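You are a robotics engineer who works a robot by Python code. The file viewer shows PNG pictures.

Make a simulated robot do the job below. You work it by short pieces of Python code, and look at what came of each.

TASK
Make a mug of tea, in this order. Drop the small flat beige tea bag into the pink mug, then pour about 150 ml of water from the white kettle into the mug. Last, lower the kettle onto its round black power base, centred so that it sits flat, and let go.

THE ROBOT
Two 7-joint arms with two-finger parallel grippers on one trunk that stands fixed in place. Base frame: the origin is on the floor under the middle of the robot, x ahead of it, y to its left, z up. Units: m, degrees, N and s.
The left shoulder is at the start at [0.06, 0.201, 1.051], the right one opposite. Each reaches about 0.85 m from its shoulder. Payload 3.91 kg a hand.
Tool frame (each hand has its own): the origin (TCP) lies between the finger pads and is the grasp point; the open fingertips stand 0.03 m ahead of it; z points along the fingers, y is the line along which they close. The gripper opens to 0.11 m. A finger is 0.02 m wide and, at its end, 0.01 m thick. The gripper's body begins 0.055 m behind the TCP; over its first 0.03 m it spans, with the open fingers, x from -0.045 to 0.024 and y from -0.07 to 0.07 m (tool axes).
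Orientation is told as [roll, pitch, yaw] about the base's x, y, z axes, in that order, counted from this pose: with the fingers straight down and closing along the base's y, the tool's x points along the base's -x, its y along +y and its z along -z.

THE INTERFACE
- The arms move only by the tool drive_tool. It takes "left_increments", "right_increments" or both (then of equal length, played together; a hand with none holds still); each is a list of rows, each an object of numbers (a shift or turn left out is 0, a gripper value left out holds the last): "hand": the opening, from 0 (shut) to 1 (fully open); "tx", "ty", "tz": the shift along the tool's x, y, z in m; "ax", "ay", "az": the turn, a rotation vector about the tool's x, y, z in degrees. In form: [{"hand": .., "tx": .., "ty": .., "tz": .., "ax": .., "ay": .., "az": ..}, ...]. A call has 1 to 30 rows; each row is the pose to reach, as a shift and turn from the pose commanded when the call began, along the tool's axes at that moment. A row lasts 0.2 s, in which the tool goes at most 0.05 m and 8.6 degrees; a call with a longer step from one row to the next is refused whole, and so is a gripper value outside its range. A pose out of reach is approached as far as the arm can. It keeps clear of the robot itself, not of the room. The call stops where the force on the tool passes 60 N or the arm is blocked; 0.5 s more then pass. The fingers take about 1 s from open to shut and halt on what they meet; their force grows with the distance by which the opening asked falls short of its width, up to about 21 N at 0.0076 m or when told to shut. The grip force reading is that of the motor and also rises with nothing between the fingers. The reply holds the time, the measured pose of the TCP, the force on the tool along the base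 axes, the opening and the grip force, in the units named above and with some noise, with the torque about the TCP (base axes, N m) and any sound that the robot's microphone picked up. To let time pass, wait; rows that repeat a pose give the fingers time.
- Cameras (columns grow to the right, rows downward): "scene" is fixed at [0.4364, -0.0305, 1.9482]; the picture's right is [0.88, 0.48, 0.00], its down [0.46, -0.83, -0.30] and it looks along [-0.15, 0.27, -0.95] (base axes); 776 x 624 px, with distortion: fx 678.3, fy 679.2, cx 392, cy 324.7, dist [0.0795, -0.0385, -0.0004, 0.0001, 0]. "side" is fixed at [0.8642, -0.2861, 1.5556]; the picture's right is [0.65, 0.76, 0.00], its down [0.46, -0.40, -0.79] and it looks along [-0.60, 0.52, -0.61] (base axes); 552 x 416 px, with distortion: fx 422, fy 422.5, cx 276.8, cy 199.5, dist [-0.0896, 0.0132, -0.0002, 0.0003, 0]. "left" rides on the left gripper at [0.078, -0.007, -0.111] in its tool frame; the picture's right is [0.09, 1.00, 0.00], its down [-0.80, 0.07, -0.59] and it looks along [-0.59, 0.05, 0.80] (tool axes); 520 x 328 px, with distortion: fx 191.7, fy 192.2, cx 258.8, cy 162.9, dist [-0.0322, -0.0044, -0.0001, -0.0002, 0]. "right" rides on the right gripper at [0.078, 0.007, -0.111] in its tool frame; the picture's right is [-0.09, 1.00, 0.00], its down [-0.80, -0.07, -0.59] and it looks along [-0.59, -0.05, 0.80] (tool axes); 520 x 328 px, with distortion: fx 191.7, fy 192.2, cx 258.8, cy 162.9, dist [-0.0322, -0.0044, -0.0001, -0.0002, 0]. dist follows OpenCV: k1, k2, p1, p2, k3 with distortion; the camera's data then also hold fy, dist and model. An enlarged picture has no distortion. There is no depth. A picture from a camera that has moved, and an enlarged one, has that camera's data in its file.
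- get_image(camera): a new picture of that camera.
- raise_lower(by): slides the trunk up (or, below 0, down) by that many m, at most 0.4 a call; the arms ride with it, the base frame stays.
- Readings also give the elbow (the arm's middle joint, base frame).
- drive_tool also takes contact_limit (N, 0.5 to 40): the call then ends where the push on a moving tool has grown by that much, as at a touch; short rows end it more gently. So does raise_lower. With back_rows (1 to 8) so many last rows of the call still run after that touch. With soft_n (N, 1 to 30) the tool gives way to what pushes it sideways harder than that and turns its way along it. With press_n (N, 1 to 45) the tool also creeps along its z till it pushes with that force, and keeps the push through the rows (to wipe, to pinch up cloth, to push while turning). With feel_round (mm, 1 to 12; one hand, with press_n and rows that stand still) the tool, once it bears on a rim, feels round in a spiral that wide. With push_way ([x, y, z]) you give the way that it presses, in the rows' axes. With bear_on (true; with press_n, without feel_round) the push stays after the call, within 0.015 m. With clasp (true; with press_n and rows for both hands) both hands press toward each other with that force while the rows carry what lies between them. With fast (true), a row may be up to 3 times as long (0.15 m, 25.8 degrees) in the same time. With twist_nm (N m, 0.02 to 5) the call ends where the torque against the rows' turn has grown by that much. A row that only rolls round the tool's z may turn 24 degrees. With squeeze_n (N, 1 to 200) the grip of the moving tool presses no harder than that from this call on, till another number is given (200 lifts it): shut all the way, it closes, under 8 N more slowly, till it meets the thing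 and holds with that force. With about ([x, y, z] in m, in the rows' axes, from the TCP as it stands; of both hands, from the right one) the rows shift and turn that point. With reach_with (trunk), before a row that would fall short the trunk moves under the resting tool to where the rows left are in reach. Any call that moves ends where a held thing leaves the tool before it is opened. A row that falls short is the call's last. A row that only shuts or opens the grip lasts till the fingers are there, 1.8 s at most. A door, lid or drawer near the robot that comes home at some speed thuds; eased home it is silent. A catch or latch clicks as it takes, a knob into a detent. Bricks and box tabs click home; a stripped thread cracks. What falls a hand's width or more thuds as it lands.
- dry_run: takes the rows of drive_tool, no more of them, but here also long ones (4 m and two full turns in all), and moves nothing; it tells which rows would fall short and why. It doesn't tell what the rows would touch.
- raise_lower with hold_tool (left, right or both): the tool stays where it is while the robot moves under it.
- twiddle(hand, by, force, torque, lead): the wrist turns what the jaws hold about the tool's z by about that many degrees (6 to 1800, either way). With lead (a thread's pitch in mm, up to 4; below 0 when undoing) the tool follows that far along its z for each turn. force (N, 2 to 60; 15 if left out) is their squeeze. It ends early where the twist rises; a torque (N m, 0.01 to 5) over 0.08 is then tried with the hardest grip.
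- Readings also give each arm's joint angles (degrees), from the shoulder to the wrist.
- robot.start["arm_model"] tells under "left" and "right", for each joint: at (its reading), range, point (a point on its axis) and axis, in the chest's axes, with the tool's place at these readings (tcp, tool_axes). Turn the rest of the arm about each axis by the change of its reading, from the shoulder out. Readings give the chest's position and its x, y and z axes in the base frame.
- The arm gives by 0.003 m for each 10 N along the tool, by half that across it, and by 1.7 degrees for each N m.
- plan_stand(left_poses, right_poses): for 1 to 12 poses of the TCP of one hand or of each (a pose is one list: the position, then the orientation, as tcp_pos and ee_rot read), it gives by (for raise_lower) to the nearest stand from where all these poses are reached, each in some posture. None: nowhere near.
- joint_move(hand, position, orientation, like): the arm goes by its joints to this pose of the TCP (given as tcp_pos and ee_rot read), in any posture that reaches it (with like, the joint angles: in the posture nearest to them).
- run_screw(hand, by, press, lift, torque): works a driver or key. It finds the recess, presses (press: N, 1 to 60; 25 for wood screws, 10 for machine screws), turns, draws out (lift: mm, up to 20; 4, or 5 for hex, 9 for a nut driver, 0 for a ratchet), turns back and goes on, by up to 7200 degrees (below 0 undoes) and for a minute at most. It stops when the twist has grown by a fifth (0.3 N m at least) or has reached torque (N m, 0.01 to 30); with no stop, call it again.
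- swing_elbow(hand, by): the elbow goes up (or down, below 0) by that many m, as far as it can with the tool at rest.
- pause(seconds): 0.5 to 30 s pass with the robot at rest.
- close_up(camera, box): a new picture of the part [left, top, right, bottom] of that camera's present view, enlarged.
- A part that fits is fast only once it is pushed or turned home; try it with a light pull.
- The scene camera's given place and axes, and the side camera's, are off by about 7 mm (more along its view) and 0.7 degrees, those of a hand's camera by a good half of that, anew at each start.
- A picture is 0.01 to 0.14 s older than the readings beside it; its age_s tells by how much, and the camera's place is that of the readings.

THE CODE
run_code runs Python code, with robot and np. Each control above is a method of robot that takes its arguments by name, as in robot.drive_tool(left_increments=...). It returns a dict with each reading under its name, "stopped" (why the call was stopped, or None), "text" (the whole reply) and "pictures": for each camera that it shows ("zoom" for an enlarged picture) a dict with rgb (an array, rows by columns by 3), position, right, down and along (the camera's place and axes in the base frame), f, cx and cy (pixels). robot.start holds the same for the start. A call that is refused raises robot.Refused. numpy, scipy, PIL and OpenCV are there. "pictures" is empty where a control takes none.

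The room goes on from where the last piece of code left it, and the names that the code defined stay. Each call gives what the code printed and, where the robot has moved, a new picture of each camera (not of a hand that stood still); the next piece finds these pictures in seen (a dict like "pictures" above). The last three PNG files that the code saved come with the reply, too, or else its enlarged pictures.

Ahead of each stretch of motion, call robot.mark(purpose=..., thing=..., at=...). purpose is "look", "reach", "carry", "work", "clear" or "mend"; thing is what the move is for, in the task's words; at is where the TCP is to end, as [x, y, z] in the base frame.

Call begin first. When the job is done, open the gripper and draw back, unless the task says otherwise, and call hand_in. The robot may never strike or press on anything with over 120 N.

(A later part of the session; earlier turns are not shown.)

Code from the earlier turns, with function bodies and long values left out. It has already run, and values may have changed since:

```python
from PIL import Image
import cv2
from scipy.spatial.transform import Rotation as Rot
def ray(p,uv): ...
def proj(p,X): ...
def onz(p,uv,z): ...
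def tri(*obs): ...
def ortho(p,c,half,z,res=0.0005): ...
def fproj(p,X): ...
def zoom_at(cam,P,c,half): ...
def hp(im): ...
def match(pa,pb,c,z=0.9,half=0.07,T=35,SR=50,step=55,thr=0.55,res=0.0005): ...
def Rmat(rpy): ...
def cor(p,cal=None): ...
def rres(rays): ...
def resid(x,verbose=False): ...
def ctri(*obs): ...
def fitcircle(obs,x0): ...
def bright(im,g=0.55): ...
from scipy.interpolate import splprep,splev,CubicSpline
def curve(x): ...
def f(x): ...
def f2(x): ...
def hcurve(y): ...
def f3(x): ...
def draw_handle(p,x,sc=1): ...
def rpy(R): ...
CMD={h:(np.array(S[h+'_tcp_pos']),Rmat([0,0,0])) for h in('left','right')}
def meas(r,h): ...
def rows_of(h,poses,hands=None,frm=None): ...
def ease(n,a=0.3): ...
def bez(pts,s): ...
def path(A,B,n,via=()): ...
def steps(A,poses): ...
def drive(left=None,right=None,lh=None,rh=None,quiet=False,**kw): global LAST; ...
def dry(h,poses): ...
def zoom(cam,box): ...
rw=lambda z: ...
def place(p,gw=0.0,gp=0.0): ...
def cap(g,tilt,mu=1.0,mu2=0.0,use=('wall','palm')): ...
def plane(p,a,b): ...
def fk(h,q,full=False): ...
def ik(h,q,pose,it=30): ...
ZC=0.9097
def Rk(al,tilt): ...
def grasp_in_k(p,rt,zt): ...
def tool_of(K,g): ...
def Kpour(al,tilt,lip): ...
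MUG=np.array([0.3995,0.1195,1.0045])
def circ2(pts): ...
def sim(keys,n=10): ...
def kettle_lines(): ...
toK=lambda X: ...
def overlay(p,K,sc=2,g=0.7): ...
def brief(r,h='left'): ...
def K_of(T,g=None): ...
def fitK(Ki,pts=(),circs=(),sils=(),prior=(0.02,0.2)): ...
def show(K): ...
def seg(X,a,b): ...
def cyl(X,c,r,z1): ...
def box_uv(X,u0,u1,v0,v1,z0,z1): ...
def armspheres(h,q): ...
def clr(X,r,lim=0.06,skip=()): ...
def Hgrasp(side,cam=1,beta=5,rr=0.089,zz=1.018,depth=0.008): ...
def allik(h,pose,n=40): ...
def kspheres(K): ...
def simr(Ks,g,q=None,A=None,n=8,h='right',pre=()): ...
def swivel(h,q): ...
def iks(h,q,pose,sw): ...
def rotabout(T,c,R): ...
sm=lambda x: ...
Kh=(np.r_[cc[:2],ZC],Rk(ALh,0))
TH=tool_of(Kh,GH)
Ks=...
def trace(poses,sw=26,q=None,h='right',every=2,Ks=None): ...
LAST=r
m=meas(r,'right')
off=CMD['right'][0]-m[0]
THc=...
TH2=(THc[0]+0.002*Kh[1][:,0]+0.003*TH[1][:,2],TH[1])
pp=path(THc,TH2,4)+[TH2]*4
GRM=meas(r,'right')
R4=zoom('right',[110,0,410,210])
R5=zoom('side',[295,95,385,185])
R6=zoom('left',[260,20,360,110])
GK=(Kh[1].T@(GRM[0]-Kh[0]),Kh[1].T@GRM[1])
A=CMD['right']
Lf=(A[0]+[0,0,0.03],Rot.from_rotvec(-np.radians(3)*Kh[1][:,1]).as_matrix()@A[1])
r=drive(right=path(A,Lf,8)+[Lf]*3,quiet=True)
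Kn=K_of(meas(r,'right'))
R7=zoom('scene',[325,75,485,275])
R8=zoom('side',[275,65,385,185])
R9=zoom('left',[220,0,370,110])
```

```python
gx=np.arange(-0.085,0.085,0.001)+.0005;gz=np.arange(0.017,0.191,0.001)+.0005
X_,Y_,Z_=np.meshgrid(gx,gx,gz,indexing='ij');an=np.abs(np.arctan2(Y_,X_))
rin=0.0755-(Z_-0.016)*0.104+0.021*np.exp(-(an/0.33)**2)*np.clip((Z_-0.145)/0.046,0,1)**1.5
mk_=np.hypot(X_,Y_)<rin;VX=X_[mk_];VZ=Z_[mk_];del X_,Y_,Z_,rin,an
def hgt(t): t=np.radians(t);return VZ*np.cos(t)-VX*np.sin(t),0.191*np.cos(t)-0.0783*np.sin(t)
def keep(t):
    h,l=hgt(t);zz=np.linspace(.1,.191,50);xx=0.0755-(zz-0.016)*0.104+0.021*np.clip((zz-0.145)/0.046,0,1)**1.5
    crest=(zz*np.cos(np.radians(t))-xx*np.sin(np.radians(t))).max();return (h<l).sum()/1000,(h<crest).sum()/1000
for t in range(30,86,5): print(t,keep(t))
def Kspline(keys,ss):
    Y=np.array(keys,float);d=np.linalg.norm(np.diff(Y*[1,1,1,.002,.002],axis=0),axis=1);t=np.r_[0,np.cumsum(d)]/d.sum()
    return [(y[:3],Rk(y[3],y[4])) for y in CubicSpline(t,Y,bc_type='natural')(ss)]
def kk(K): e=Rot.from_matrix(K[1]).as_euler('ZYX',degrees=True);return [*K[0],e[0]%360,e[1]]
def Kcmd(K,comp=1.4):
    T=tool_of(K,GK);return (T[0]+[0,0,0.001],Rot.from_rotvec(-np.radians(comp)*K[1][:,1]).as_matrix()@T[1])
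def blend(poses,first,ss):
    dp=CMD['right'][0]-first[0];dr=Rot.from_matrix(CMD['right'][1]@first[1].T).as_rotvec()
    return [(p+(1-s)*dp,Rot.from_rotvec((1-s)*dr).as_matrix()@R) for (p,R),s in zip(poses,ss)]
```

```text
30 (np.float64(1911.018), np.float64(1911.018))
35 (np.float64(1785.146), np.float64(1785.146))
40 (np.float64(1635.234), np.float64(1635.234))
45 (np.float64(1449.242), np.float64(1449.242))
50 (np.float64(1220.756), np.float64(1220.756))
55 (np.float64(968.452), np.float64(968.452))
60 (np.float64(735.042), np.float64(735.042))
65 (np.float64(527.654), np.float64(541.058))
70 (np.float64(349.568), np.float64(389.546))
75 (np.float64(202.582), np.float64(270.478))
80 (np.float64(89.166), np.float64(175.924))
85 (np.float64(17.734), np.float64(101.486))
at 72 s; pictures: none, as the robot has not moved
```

```python
ALP=120;dv=np.array([np.cos(np.radians(ALP)),np.sin(np.radians(ALP)),0])
def lipat(t): return MUG+np.interp(t,[40,55,70],[-0.02,-0.014,-0.012])*dv+[0,0,np.interp(t,[40,50,58,66,75,90],[0.105,0.065,0.04,0.026,0.022,0.022])]
Kp=lambda t:Kpour(ALP,t,lipat(t))
ck=[kk(Kn),[.21,.39,.995,170,0],[.30,.26,1.036,152,3],[.40,.115,1.056,132,14],[.462,.012,1.045,122,29],kk(Kp(42))]
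print(np.array(ck))
ss=ease(30,0.22);Kc=Kspline(ck,ss);pp=blend([Kcmd(K) for K in Kc],Kcmd(Kn),ss);print(steps(CMD['right'],pp))
LT=meas(LAST,'left');ltips=LT[0]+np.array([[0,y,z] for y in(-.04,.04) for z in(.025,-.02)])@LT[1].T
def check(pp,Kc,every=2):
    q=np.array(LAST['right_joint angles'])
    for i,(ps,K) in enumerate(zip(pp,Kc)):
        q,e=ik('right',q,ps);KX,Kr=kspheres(K)
        if i%every==every-1: print(i,np.round(q),round(e,3),clr(*armspheres('right',q)),clr(KX,Kr),'Ltip',round((np.linalg.norm(ltips[:,None]-KX,axis=2)-Kr).min()-.012,3),'Lsh',round((seg(KX,(.06,.146,.95),(.06,.2,1.14))-Kr).min()-.07,3))
check(pp,Kc);d=dry('right',pp)
for t in(50,58,66,75,85): print(t,clr(*kspheres(Kp(t))))
```

```text
[[  0.1616   0.4611   0.9404 177.6664  -1.6006]
 [  0.21     0.39     0.995  170.       0.    ]
 [  0.3      0.26     1.036  152.       3.    ]
 [  0.4      0.115    1.056  132.      14.    ]
 [  0.462    0.012    1.045  122.      29.    ]
 [  0.5038  -0.0612   1.0151 120.      42.    ]]
(np.float64(0.031195067164401083), np.float64(4.198282325072664))
1 [-37.  93.  42.  78. -35. -33.  64.] 0.0 {} {'ctr': 0.03} Ltip 0.122 Lsh 0.149
3 [-36.  88.  41.  83. -31. -35.  62.] 0.0 {} {'ctr': 0.045} Ltip 0.102 Lsh 0.136
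5 [-32.  81.  40.  91. -25. -39.  59.] 0.0 {} {} Ltip 0.07 Lsh 0.115
7 [-28.  73.  39. 100. -19. -43.  57.] 0.0 {} {} Ltip 0.061 Lsh 0.097
9 [-23.  65.  38. 109. -15. -47.  56.] 0.0 {} {} Ltip 0.079 Lsh 0.092
11 [-18.  58.  37. 116. -12. -51.  55.] 0.0 {} {} Ltip 0.1 Lsh 0.098
13 [-14.  51.  36. 121.  -9. -54.  54.] 0.0 {} {'mug': 0.045} Ltip 0.134 Lsh 0.117
15 [-10.  45.  34. 126.  -7. -55.  53.] 0.0 {} {'mug': 0.05} Ltip 0.173 Lsh 0.143
17 [ -7.  38.  32. 128.  -5. -55.  51.] 0.0 {} {} Ltip 0.212 Lsh 0.175
19 [ -5.  33.  30. 130.  -4. -56.  48.] 0.0 {} {'toast': 0.059, 'mug': 0.028} Ltip 0.252 Lsh 0.206
21 [ -3.  30.  26. 131.  -5. -56.  44.] 0.0 {} {'mug': 0.015} Ltip 0.294 Lsh 0.23
23 [ -1.  29.  22. 131.  -8. -56.  39.] 0.0 {} {'toast': 0.055, 'mug': 0.025} Ltip 0.34 Lsh 0.253
25 [  2.  30.  19. 131. -14. -57.  36.] 0.0 {} {'mug': 0.054} Ltip 0.382 Lsh 0.272
27 [  3.  31.  17. 130. -18. -58.  34.] 0.0 {} {'ctr': 0.054} Ltip 0.4 Lsh 0.282
29 [  4.  31.  17. 130. -18. -58.  34.] 0.0 {} {'ctr': 0.052} Ltip 0.403 Lsh 0.284
every row is in reach
50 {'mug': 0.05, 'ctr': 0.04}
58 {'mug': 0.037, 'ctr': 0.037}
66 {'mug': 0.024, 'ctr': 0.046}
75 {'mug': 0.02}
85 {'mug': 0.02}
at 74 s; pictures: scene, side
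```

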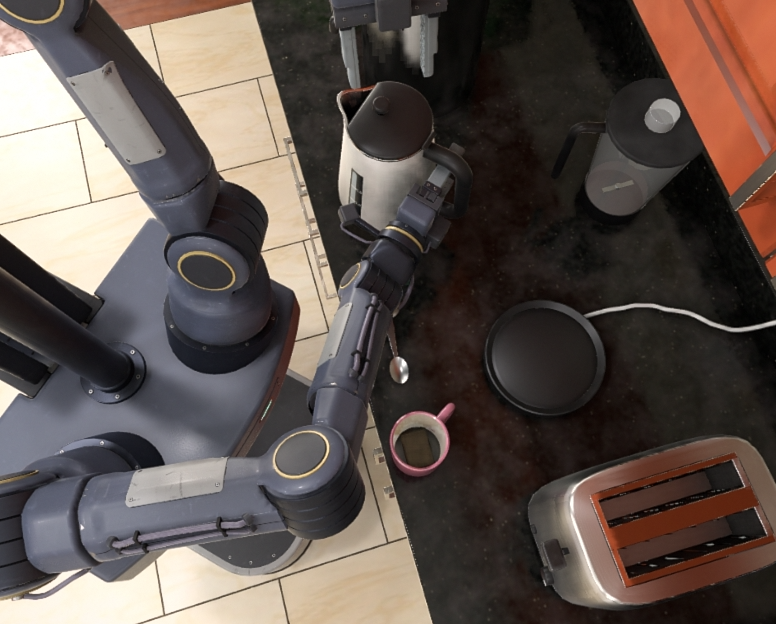

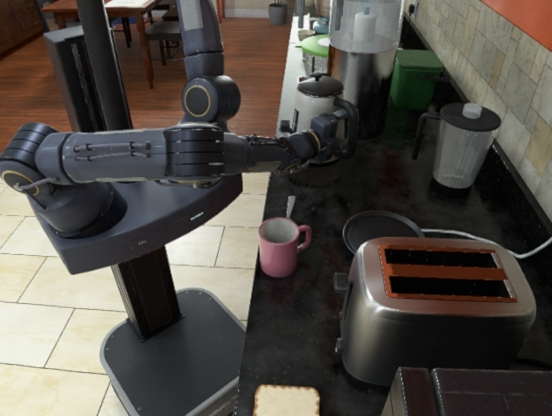

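```python
ck=[kk(Kn),[.21,.39,.995,170,0],[.298,.26,1.036,152,1],[.395,.11,1.058,132,7],[.468,-.005,1.053,122,24],kk(Kp(42))]
ss=ease(30,0.25);Kc=Kspline(ck,ss);pp=blend([Kcmd(K) for K in Kc],Kcmd(Kn),ss);print(steps(CMD['right'],pp))
mm=min(clr(*kspheres(K),1)['mug'] for K in Kc);mt=min(clr(*kspheres(K),1)['toast'] for K in Kc);print(mm,mt)
d=dry('right',pp)
if 'every row' in d['text'] and mm>0.028 and mt>0.04:
    robot.mark(purpose='carry',thing='white kettle',at=pp[-1][0].tolist())
    r=drive(right=pp,quiet=True);brief(r,'right')
    r=robot.pause(seconds=1.0);LAST=r;brief(r,'right');WS=[r['right_mean force'][2]]
    Kn=K_of(meas(r,'right'));show(Kn);print(lipat(42))
    R10=zoom('scene',[370,380,560,620]);overlay(R10,Kn,1).save('h1.png')
    R11=zoom('side',[180,130,380,350]);overlay(R11,Kn,2).save('h2.png')
    R12=zoom('left',[198,128,285,190]);overlay(R12,Kn,2).save('g.png')
```

```text
(np.float64(0.03336130784153565), np.float64(5.36821877856959))
0.028 0.058
every row is in reach
at 76 s; pictures: scene, side
```

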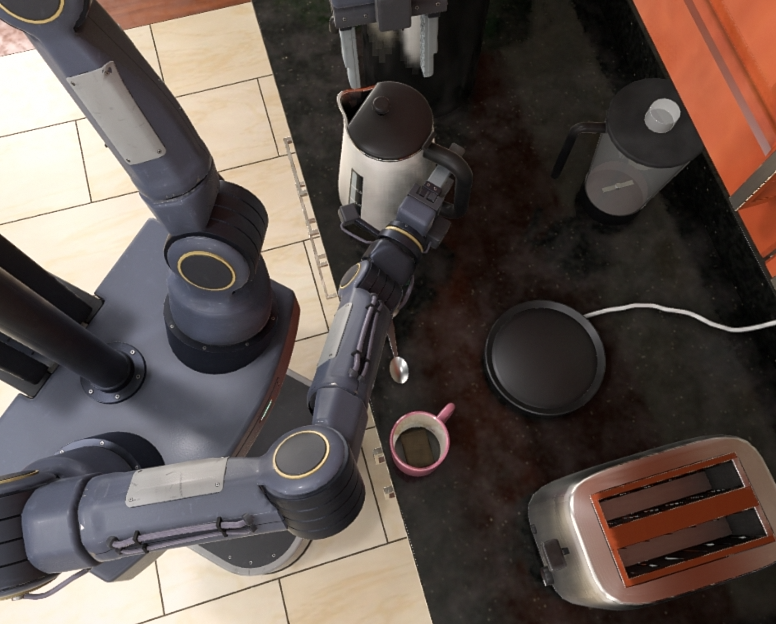

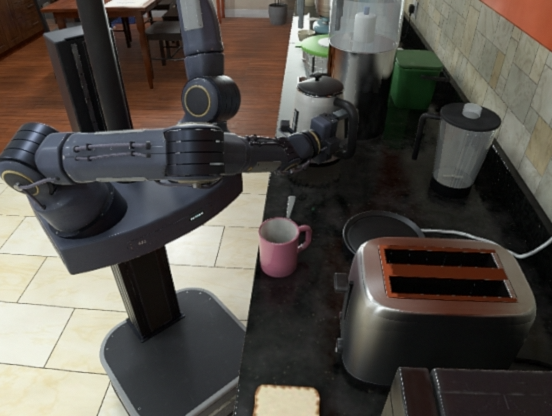

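```python
robot.mark(purpose='carry',thing='white kettle',at=pp[-1][0].tolist())
r=drive(right=pp,quiet=True);brief(r,'right')
r=robot.pause(seconds=1.0);LAST=r;brief(r,'right');WS=[r['right_mean force'][2]]
Kn=K_of(meas(r,'right'));show(Kn);print(lipat(42))
R10=zoom('scene',[370,380,560,620]);overlay(R10,Kn,1).save('h1.png')
R11=zoom('side',[180,130,380,350]);overlay(R11,Kn,2).save('h2.png')
R12=zoom('left',[198,128,285,190]);overlay(R12,Kn,2).save('g.png')
```

```text
t 82.8 stop None pos [0.5071, -0.0526, 1.1569] rot [89.7, -37.4, -59.6] F [-0.5, 1.8, -12.8] mean None T [-0.27, -0.3, 0.01] open 0.0815 0.2 q [6.2, 31.0, 19.0, 130.6, -19.1, -58.1, 32.4] []
t 83.9 stop None pos [0.5071, -0.0525, 1.1568] rot [89.6, -37.2, -59.4] F [0.3, 1.1, -12.5] mean [0.14, -0.13, -12.36] T [-0.27, -0.27, 0.02] open 0.0815 0.1 q [6.2, 31.0, 19.0, 130.6, -19.1, -58.1, 32.4] []
K pos [ 0.5016 -0.0607  1.0149] yaw,tilt,roll [120.467   41.0003   0.1123] front edge z 0.9643690068858358 lip [0.4066 0.1015 1.1046]
[0.4091 0.1029 1.1015]
at 85 s; pictures: scene, right, side, h1.png, h2.png, g.png
```

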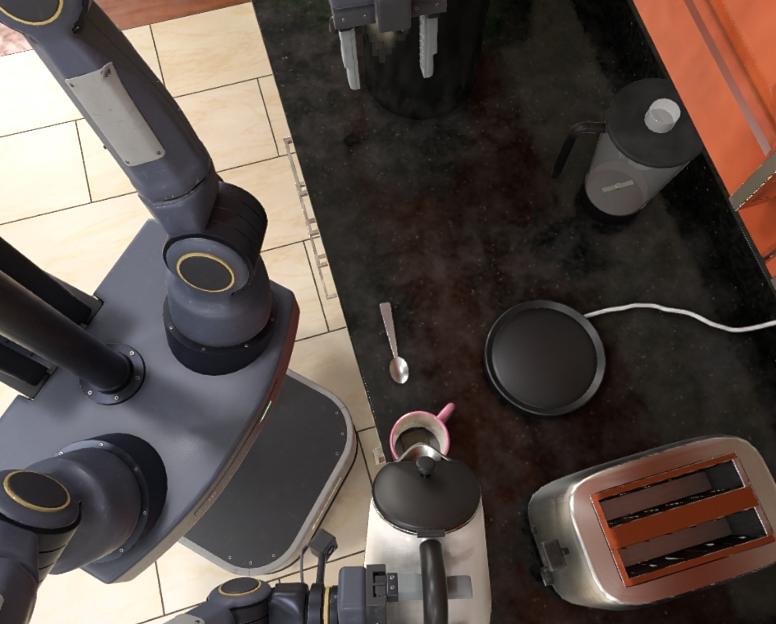

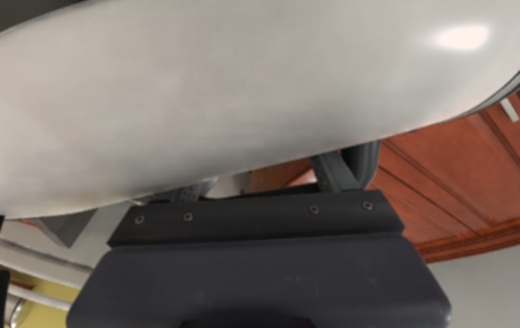

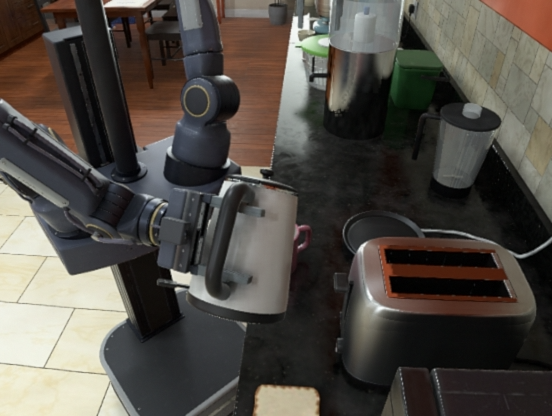

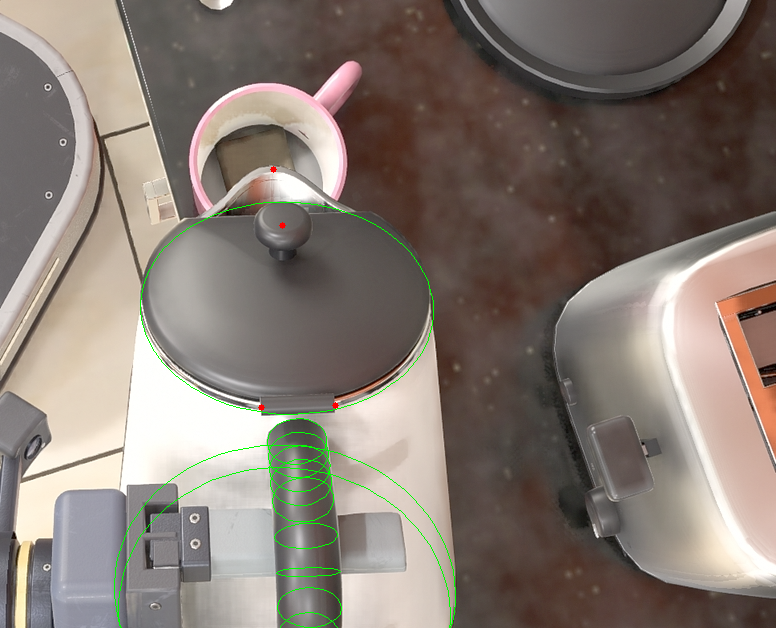

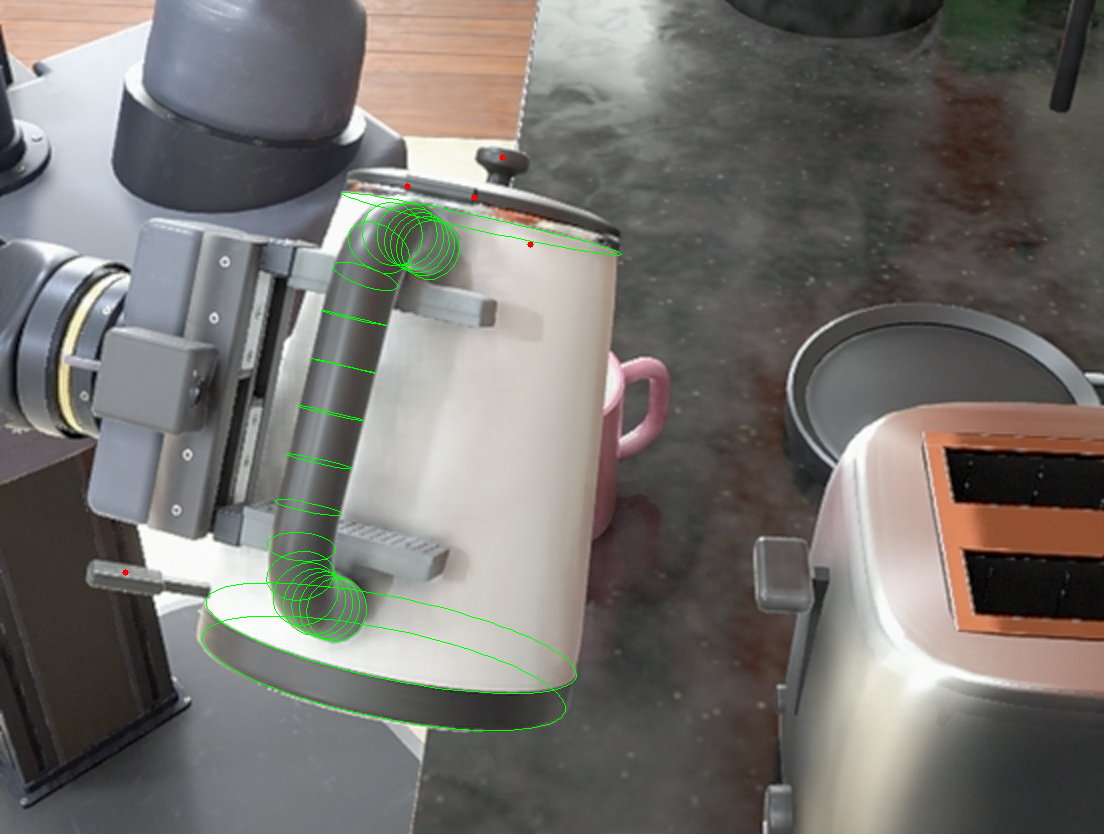

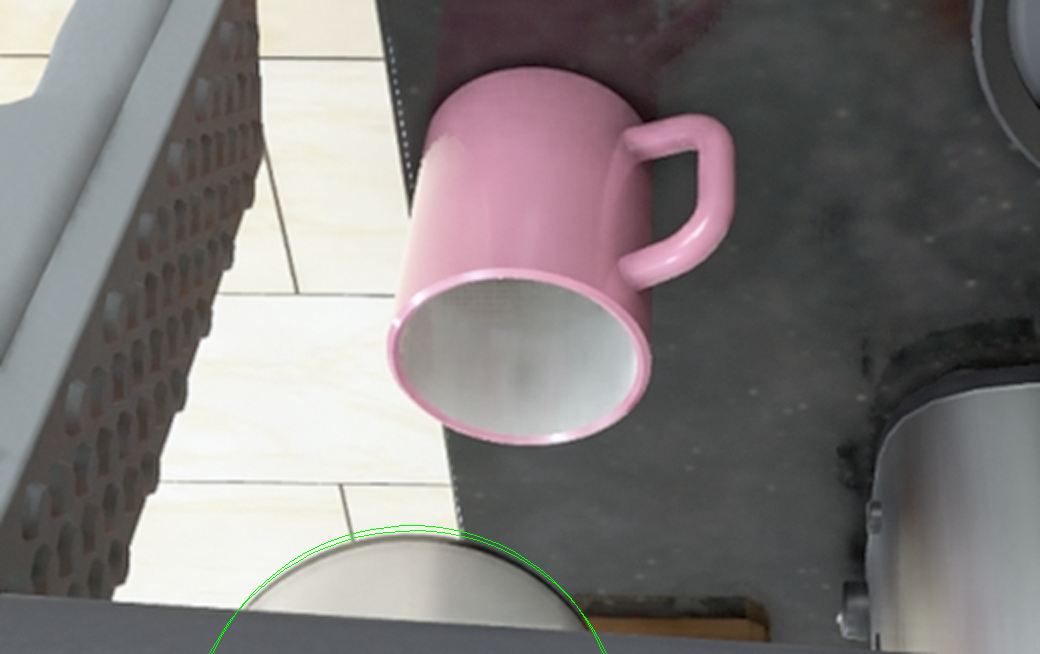

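```python
OFF=np.array([0.0022,0.0014,-0.001])
def Pc(t): p,R=Kcmd(Kp(t),comp=np.interp(t,[42,65],[0.5,0.0]));return (p+OFF,R)
robot.mark(purpose='work',thing='white kettle',at=Pc(71)[0].tolist())
ss=ease(12);pp=blend([Pc(42+15*s) for s in ss],Pc(42),ss)
r=drive(right=pp,quiet=True);brief(r,'right');TILT=57
r=robot.pause(seconds=1.5);LAST=r;brief(r,'right');WS.append(r['right_mean force'][2])
def look(K=None):
    a=zoom('scene',[370,395,480,495]);b=zoom('left',[198,128,285,190])
    ia=np.array(overlay(a,K,1,1)) if K else a['rgb'];ib=np.array(overlay(b,K,2,1)) if K else cv2.resize(b['rgb'],None,fx=2,fy=2,interpolation=cv2.INTER_CUBIC)
    return a,b,np.hstack([ia[:620,100:620],ib[::-1,::-1][:620,260:760]])
Kn=K_of(meas(r,'right'));show(Kn);print(lipat(57))
a0,b0,im=look(Kn);Image.fromarray(im).save('g.png')
```

```text
t 87.8 stop None pos [0.4961, -0.0272, 1.1488] rot [89.4, -53.1, -59.6] F [0.4, 0.7, -13.4] mean None T [-0.01, -0.14, 0.02] open 0.0815 0.0 q [-1.6, 33.8, 15.4, 131.6, -13.4, -62.8, 14.6] []
t 89.3 stop None pos [0.4967, -0.0279, 1.1475] rot [89.6, -53.1, -59.7] F [0.2, 0.2, -12.4] mean [0.08, -0.12, -12.81] T [-0.05, -0.14, -0.01] open 0.0815 0.1 q [-1.5, 33.9, 15.3, 131.8, -13.7, -63.1, 14.5] []
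K pos [ 0.5107 -0.0695  1.0122] yaw,tilt,roll [120.1162  56.9002   0.0455] front edge z 0.9476656747239522 lip [0.4078 0.1082 1.0469]
[0.4064 0.1076 1.0476]
at 89 s; pictures: scene, right, side, g.png
```

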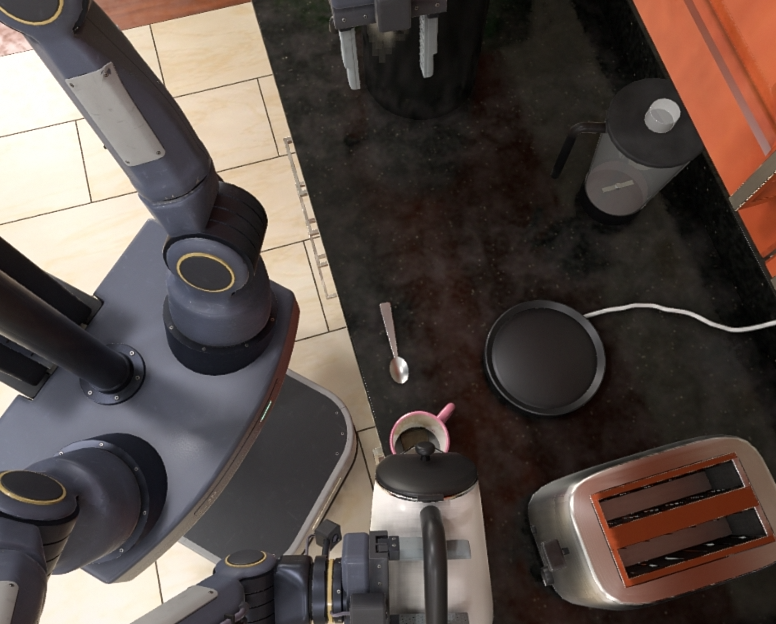

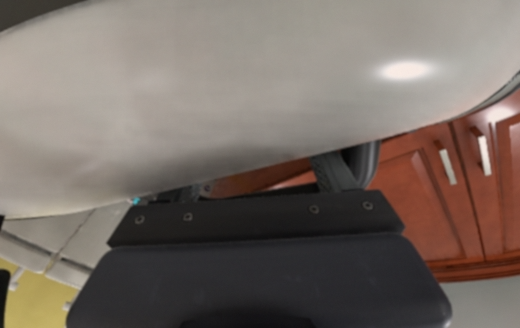

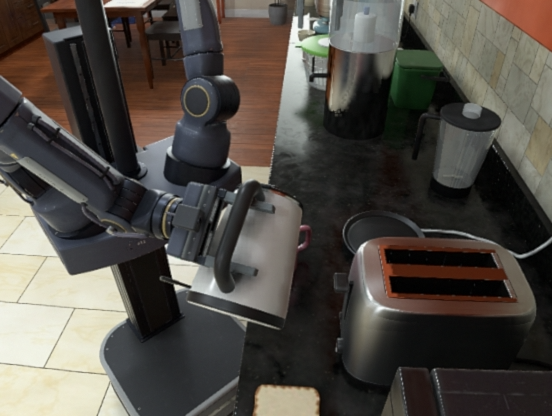

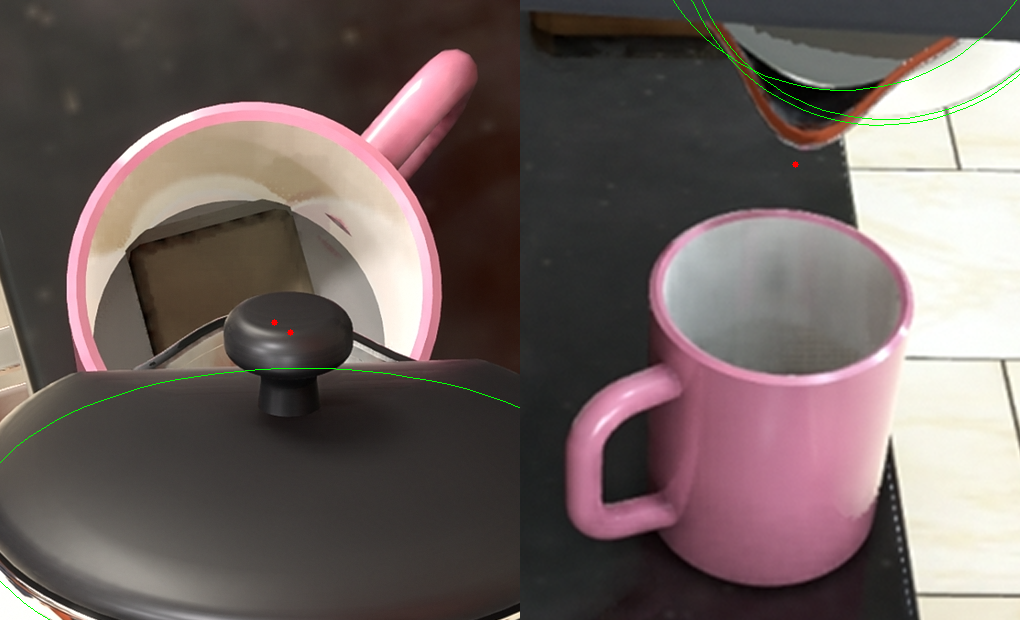

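```python
def rin_(an,z): return 0.0755-(z-0.016)*0.104+0.021*np.exp(-(an/0.33)**2)*np.clip((z-0.145)/0.046,0,1)**1.5
def water_outline(K,V):
    t=kk(K)[4];h,l=hgt(t);lev=np.partition(h,int(V*1000))[int(V*1000)];out=[];zz=np.linspace(0.017,0.191,700)
    for a in np.linspace(-1.1,1.1,45):
        r_=rin_(a,zz);hh=zz*np.cos(np.radians(t))-r_*np.cos(a)*np.sin(np.radians(t));i=np.argmax(hh>lev)
        out.append([r_[i]*np.cos(a),r_[i]*np.sin(a),zz[i]])
    return K[0]+np.array(out)@K[1].T,l-lev
im=cv2.resize(bright(b0['rgb'],.7),None,fx=5,fy=5,interpolation=cv2.INTER_CUBIC);im2=im.copy()
for V,c in[(300,(255,0,0)),(400,(0,255,0)),(500,(0,0,255)),(600,(255,255,0))]:
    W,dl=water_outline(Kn,V);print(V,dl);cv2.polylines(im2,[np.int32(5*fproj(cor(b0),W))],False,c,1)
Image.fromarray(np.vstack([im[1150:,700:1600][::-1,::-1],im2[1150:,700:1600][::-1,::-1]])).save('g.png')
```

```text
300 0.03475385599105214
400 0.02715117336439616
500 0.020486552012588463
600 0.01447946869249453
at 89 s; pictures: g.png
```

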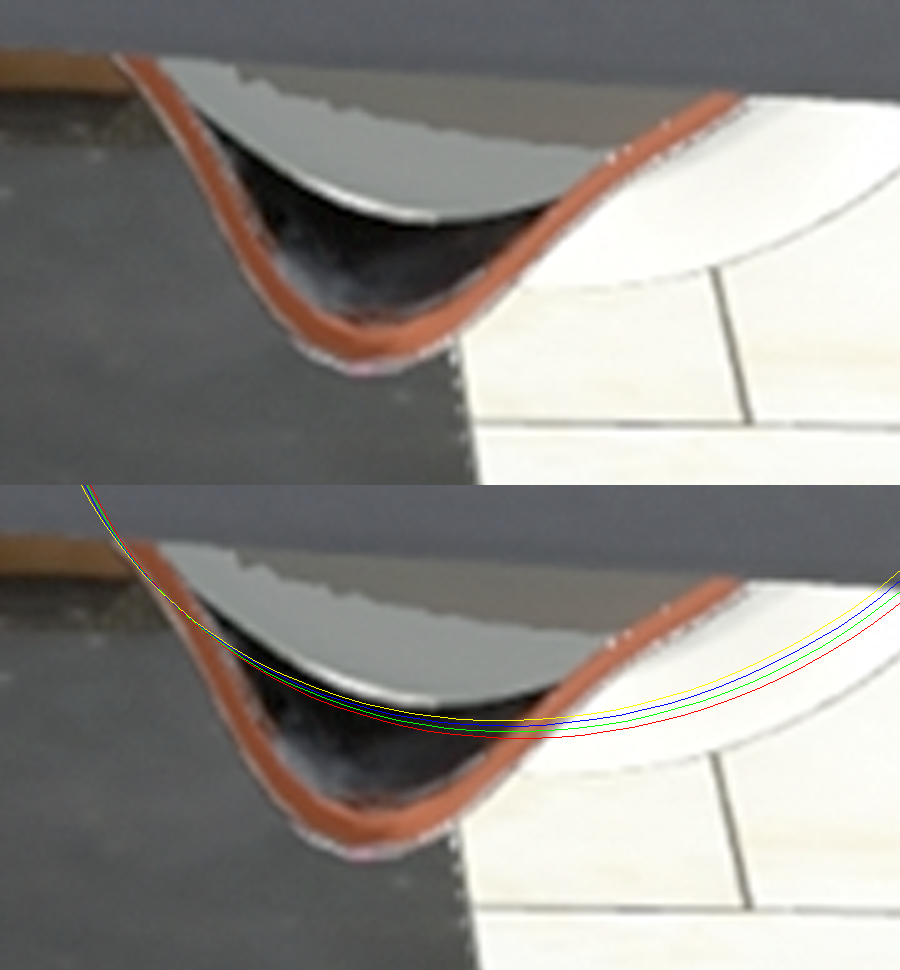

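```python
BK=set(LAST.keys())
def feat(a,b):
    fa=cv2.GaussianBlur(a['rgb'][195:280,240:440].astype(np.float32),(0,0),1.5);fb=cv2.GaussianBlur(b['rgb'][150:205,225:300].astype(np.float32),(0,0),1.2)
    return fa,fb
def chg(f0,f1): return [float(np.percentile(np.abs(y*x.mean()/y.mean()-x),98)) for x,y in zip(f0,f1)]
def tilt_to(t,n):
    global TILT
    r=drive(right=[Pc(TILT+(t-TILT)*s) for s in np.arange(1,n+1)/n],quiet=True);TILT=t
    ex={k:v for k,v in r.items() if k not in BK and 'allow' not in k}
    print('t',r['t'],'tilt',t,round(kk(K_of(meas(r,'right')))[4],1),r['right_ft_force'][2],r['right_opening'],r['stopped'],ex);return r,ex
f0=feat(a0,b0)
for i in range(6):
    r,ex=tilt_to(TILT+1.25,2);a,b,im=look();f1=feat(a,b);c=chg(f0,f1);f0=f1;print(c)
    if max(c)>9 or r['stopped'] or ex: break
Image.fromarray(im).save('g.png')
```

```text
t 92.2 tilt 58.25 58.1 -12.2 0.0815 None {}
[2.4603419303894043, 4.637241840362549]
t 93.3 tilt 59.5 59.4 -12.1 0.0815 None {}
[2.565089225769043, 1.9342776536941528]
t 94.0 tilt 60.75 60.5 -12.2 0.0815 None {}
[11.356956481933594, 4.516143321990967]
at 94 s; pictures: scene, right, side, g.png
```

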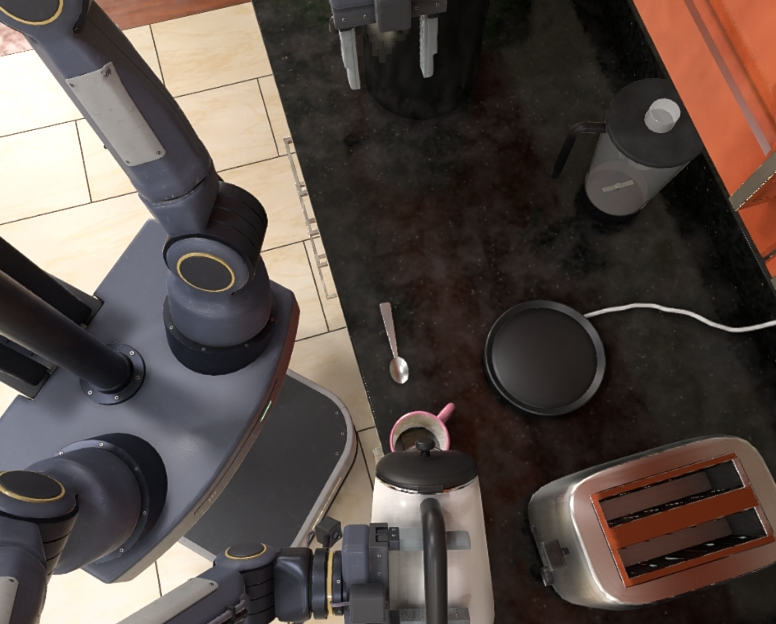

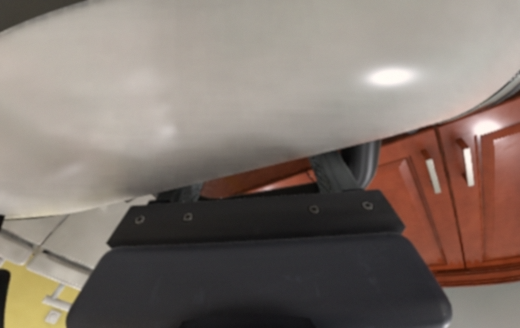

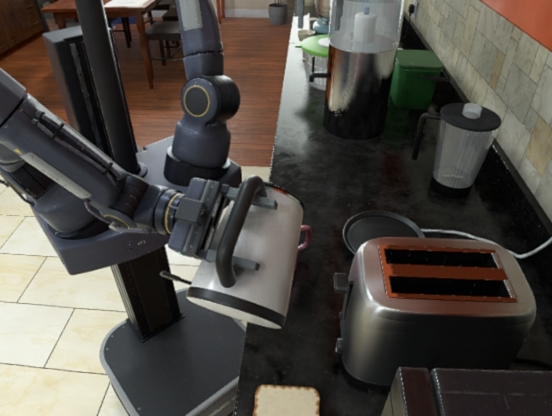

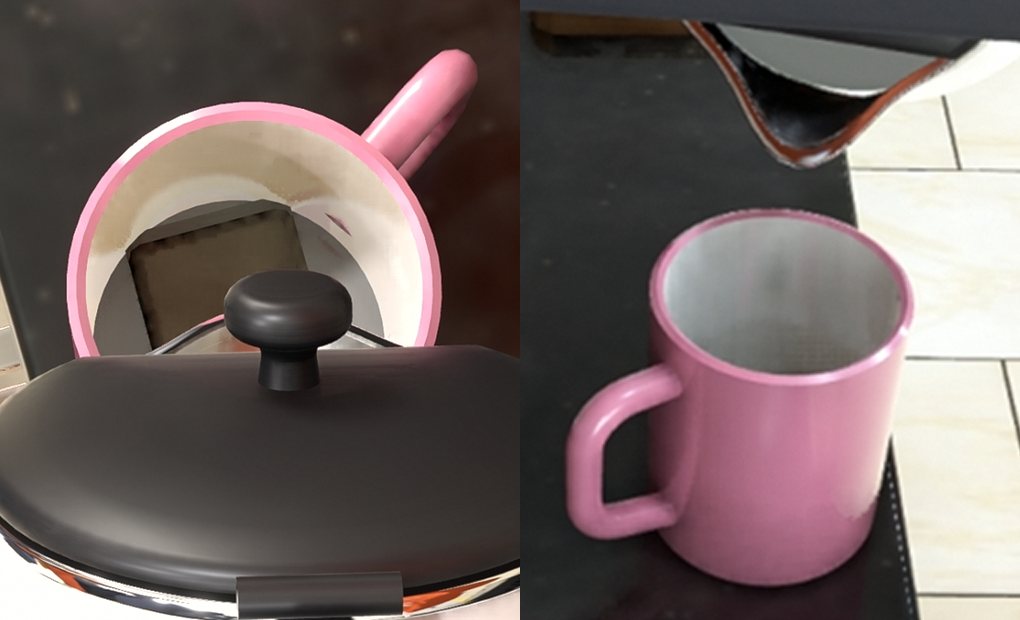

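```python
def feat(a,b):
    fa=cv2.GaussianBlur(a['rgb'][215:295,195:300].astype(np.float32),(0,0),1.5);fb=cv2.GaussianBlur(b['rgb'][150:205,225:290].astype(np.float32),(0,0),1.2)
    return fa,fb
f0=feat(a,b)
for i in range(6):
    r,ex=tilt_to(TILT+1.25,2);a,b,im=look();f1=feat(a,b);c=chg(f0,f1);f0=f1;print(c)
    if max(c)>9 or r['stopped'] or ex: break
Image.fromarray(im).save('g.png')
```

```text
t 96.8 tilt 62.0 61.9 -11.8 0.0815 None {}
[2.3499937057495117, 5.721395015716553]
t 97.8 tilt 63.25 63.0 -12.3 0.0815 None {}
[1.570465326309204, 2.224950075149536]
t 98.6 tilt 64.5 64.4 -13.2 0.0815 None {}
[2.97436785697937, 4.687984943389893]
t 99.4 tilt 65.75 65.5 -12.1 0.0815 None {}
[2.314293384552002, 3.393643856048584]
t 100.2 tilt 67.0 66.8 -11.9 0.0815 None {}
[3.3326833248138428, 1.8651834726333618]
t 101.0 tilt 68.25 68.0 -12.4 0.0815 None {}
[2.700788974761963, 5.062593936920166]
at 101 s; pictures: scene, right, side, g.png
```

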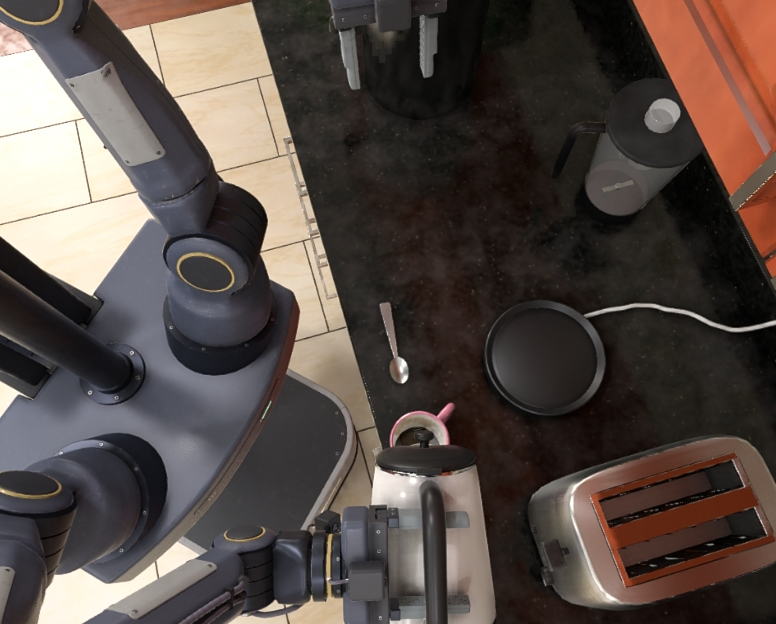

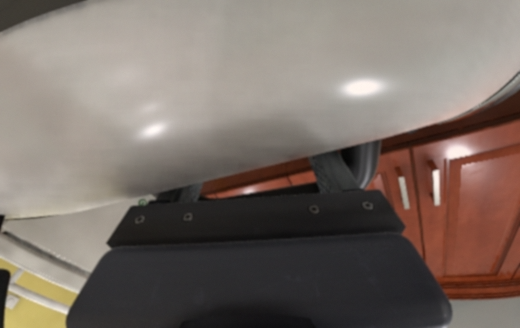

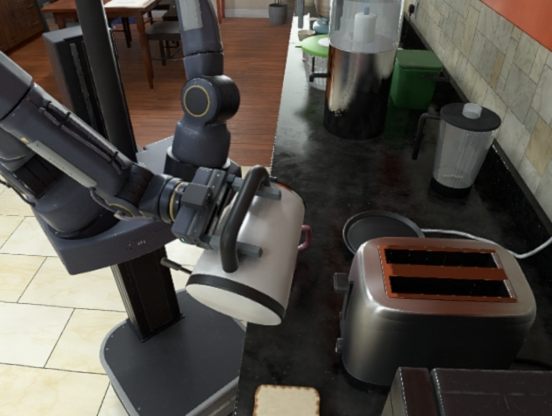

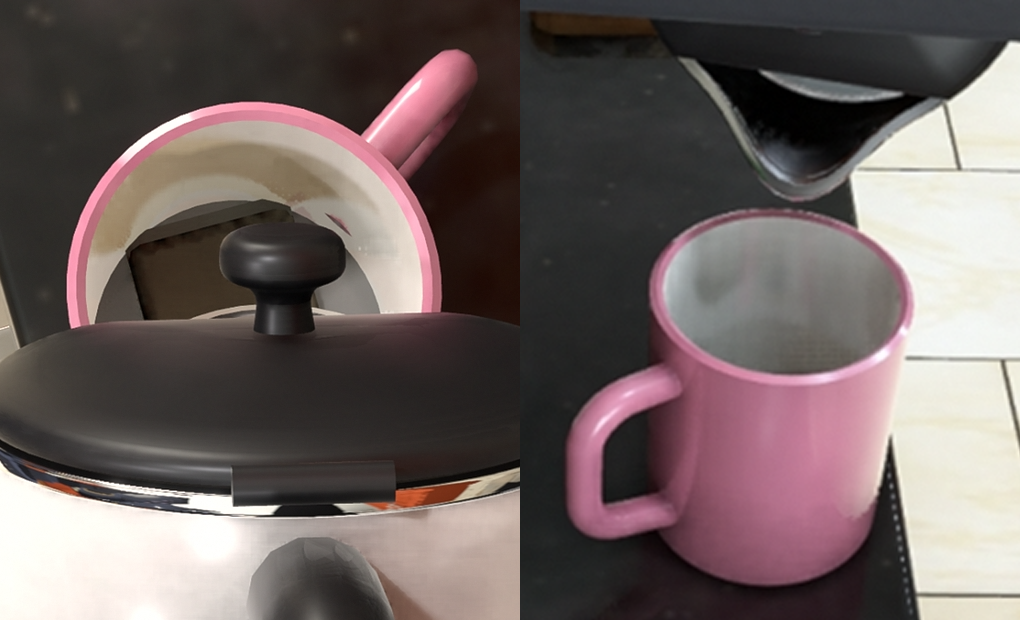

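```python
for i in range(5):
    r,ex=tilt_to(TILT+1.25,2);a,b,im=look();f1=feat(a,b);c=chg(f0,f1);f0=f1;print(c)
    if max(c)>9 or r['stopped'] or ex: break
Image.fromarray(im).save('g.png')
```

```text
t 103.8 tilt 69.5 69.4 -12.2 0.0815 None {}
[3.1524555683135986, 1.663828730583191]
t 104.7 tilt 70.75 70.4 -11.9 0.0815 None {}
[2.596651315689087, 8.34968376159668]
t 105.6 tilt 72.0 71.9 -12.0 0.0815 None {}
[1.8863089084625244, 2.3292319774627686]
t 106.6 tilt 73.25 73.0 -12.6 0.0815 None {}
[2.3189053535461426, 1.86907958984375]
t 107.5 tilt 74.5 74.2 -13.1 0.0815 None {}
[52.03482437133789, 2.990908622741699]
at 108 s; pictures: scene, right, side, g.png
```

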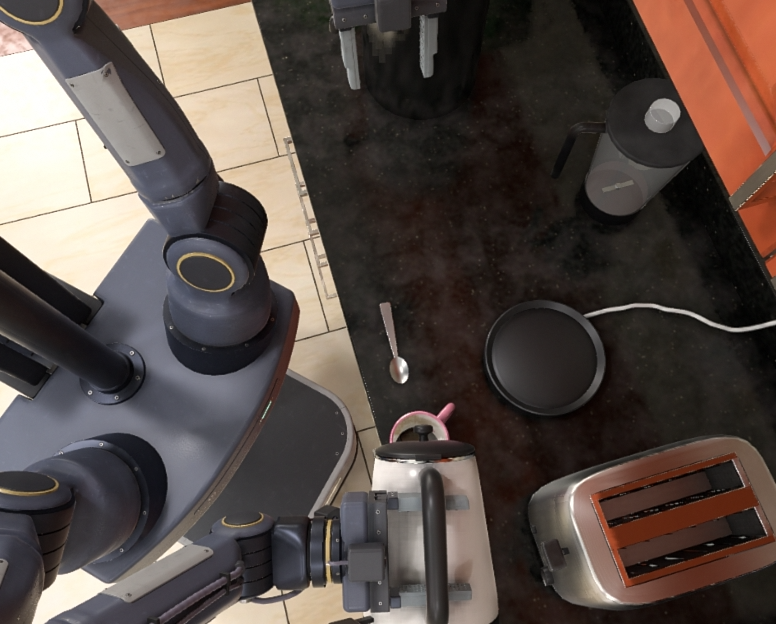

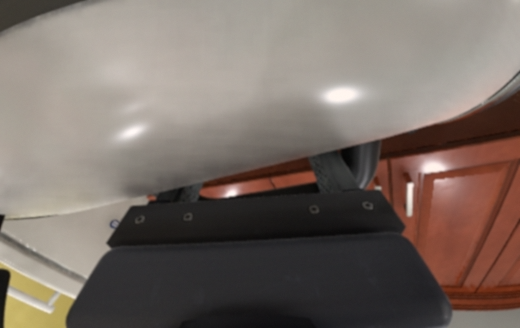

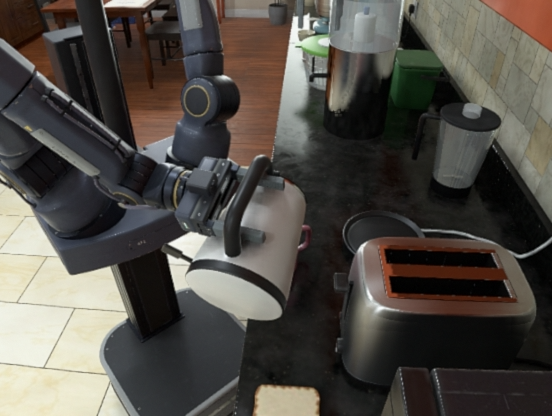

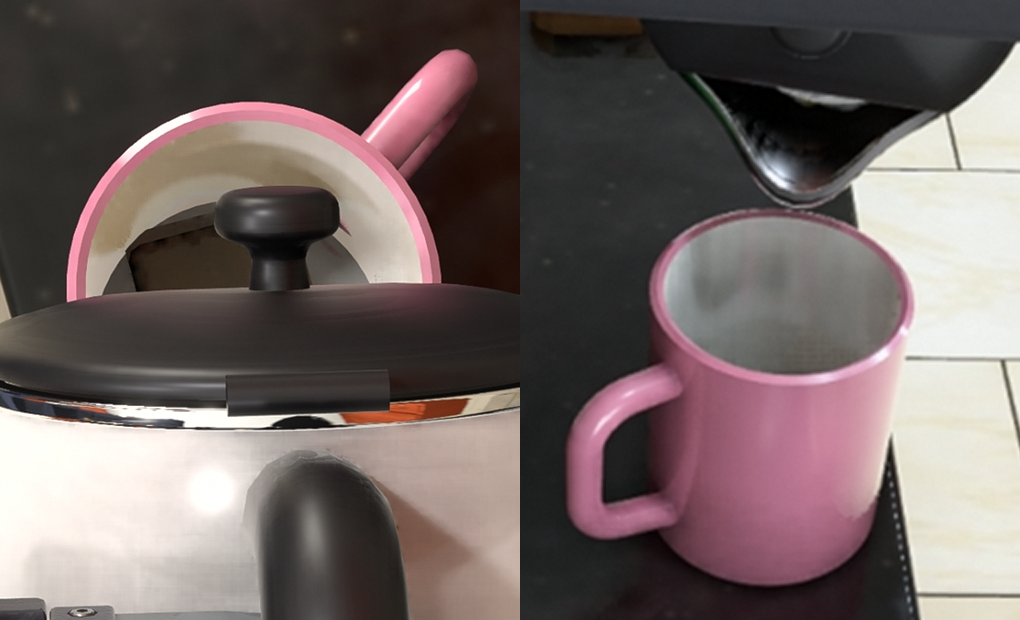

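```python
ax=np.hypot(VX,0)<1
def keep2(t):
    h,l=hgt(t);return (h<0.191*np.cos(np.radians(t))-0.0573*np.sin(np.radians(t))).sum()/1000
print([(t,round(keep2(t))) for t in range(70,96,3)])
def feat(a,b):
    fa=cv2.GaussianBlur(a['rgb'][200:245,215:295].astype(np.float32),(0,0),1.5);fb=cv2.GaussianBlur(b['rgb'][150:210,225:290].astype(np.float32),(0,0),1.0)
    return fa,fb
f0=feat(a,b)
for i in range(4):
    r,ex=tilt_to(TILT+1.25,2);a,b,im=look();f1=feat(a,b);c=chg(f0,f1);f0=f1;print(c)
    if max(c)>9 or r['stopped'] or ex: break
Image.fromarray(im).save('g.png')
```

```text
[(70, 712), (73, 598), (76, 491), (79, 390), (82, 298), (85, 213), (88, 138), (91, 75), (94, 27)]
t 110.4 tilt 75.75 75.4 -13.0 0.0815 None {}
[4.064621925354004, 5.546248912811279]
t 111.2 tilt 77.0 76.6 -12.9 0.0815 None {}
[19.798107147216797, 25.23809814453125]
at 111 s; pictures: scene, right, side, g.png
```

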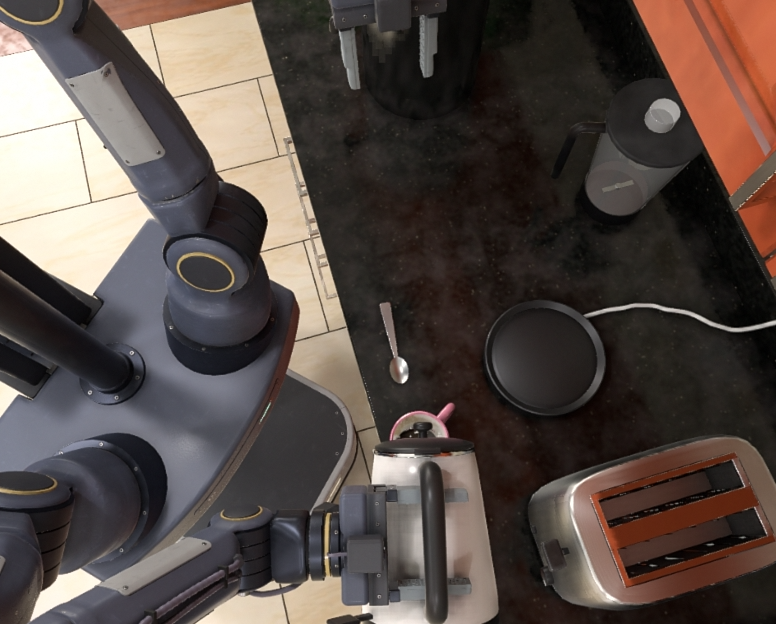

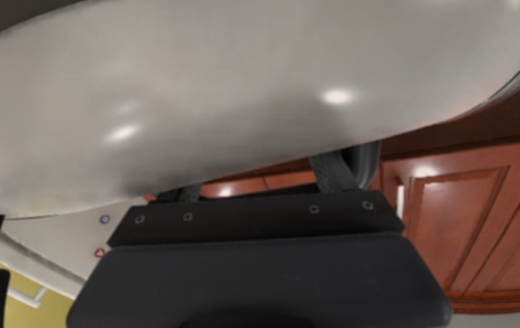

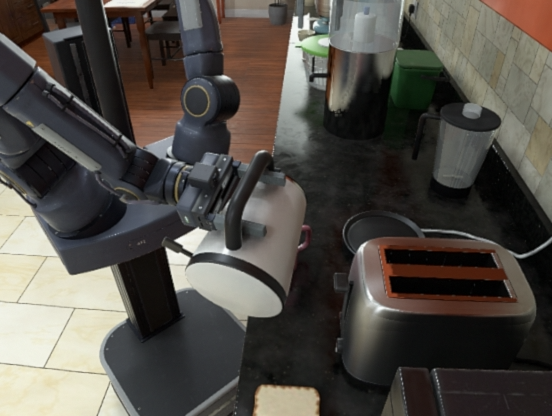

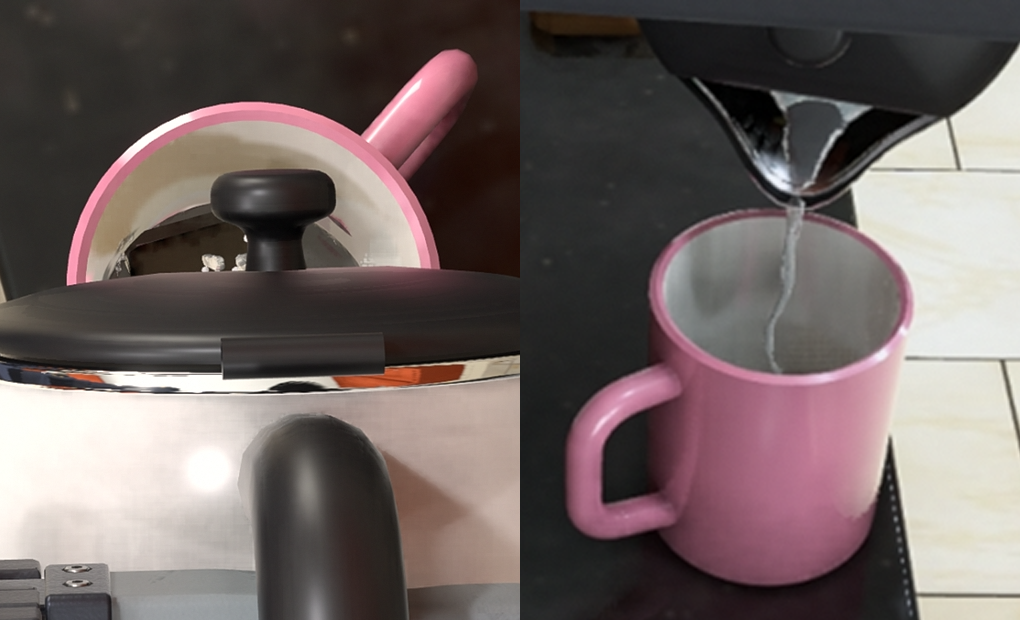

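```python
ZF=0.9165
rm=lambda z:0.0338+(z-0.916)/(0.088)*0.002
zs_=np.linspace(ZF,1.004,400);vs_=np.r_[0,np.cumsum(np.pi*rm(zs_[1:])**2*np.diff(zs_))]*1e6
def levels(p,sc,vols=(0,50,100,150,200)):
    im=cv2.resize(p['rgb'],None,fx=sc,fy=sc,interpolation=cv2.INTER_CUBIC);ph=np.linspace(0,2*np.pi,40);q=cor(p)
    sh=SH.get(p['cam'],0)
    for V in vols:
        z=np.interp(V,vs_,zs_);X=np.stack([0.3995+rm(z)*np.cos(ph),0.1192+rm(z)*np.sin(ph),z+0*ph],1)
        for u in fproj(q,X)+sh: cv2.circle(im,(int(sc*(u[0]+.5)),int(sc*(u[1]+.5))),1,(255,0,0) if V==150 else (0,0,255),-1)
    return im
ph=np.linspace(0,2*np.pi,400);u=fproj(cor(b),np.stack([0.3995+.04*np.cos(ph),0.1192+.04*np.sin(ph),1.004+0*ph],1));print(u.min(0),u.max(0))
SH={'left':np.array([(387+652)/4,(268+445)/4])-(u.min(0)+u.max(0))/2};print(SH)
def look2():
    a,b,im=look();Image.fromarray(im).save('g.png')
    Image.fromarray(np.hstack([levels(a,2)[170:670,310:1110],levels(b,4)[::-1,::-1][340:840,740:1340]])).save('h1.png');return a,b
r,ex=tilt_to(79,6)
r=robot.pause(seconds=1.5);brief(r,'right')
a,b=look2()
```

```text
[192.7292 128.1607] [325.0666 216.6673]
{'left': array([0.8521, 5.836 ])}
t 115.0 tilt 79 78.5 -12.4 0.0815 None {}
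t 116.5 stop None pos [0.4716, 0.017, 1.1804] rot [88.9, -74.7, -58.8] F [0.1, -0.5, -11.4] mean [-0.19, 0.19, -12.2] T [0.29, 0.02, -0.02] open 0.0815 0.1 q [-15.8, 29.8, 13.4, 132.7, 0.2, -61.7, -9.1] []
at 117 s; pictures: scene, right, side, g.png, h1.png
```

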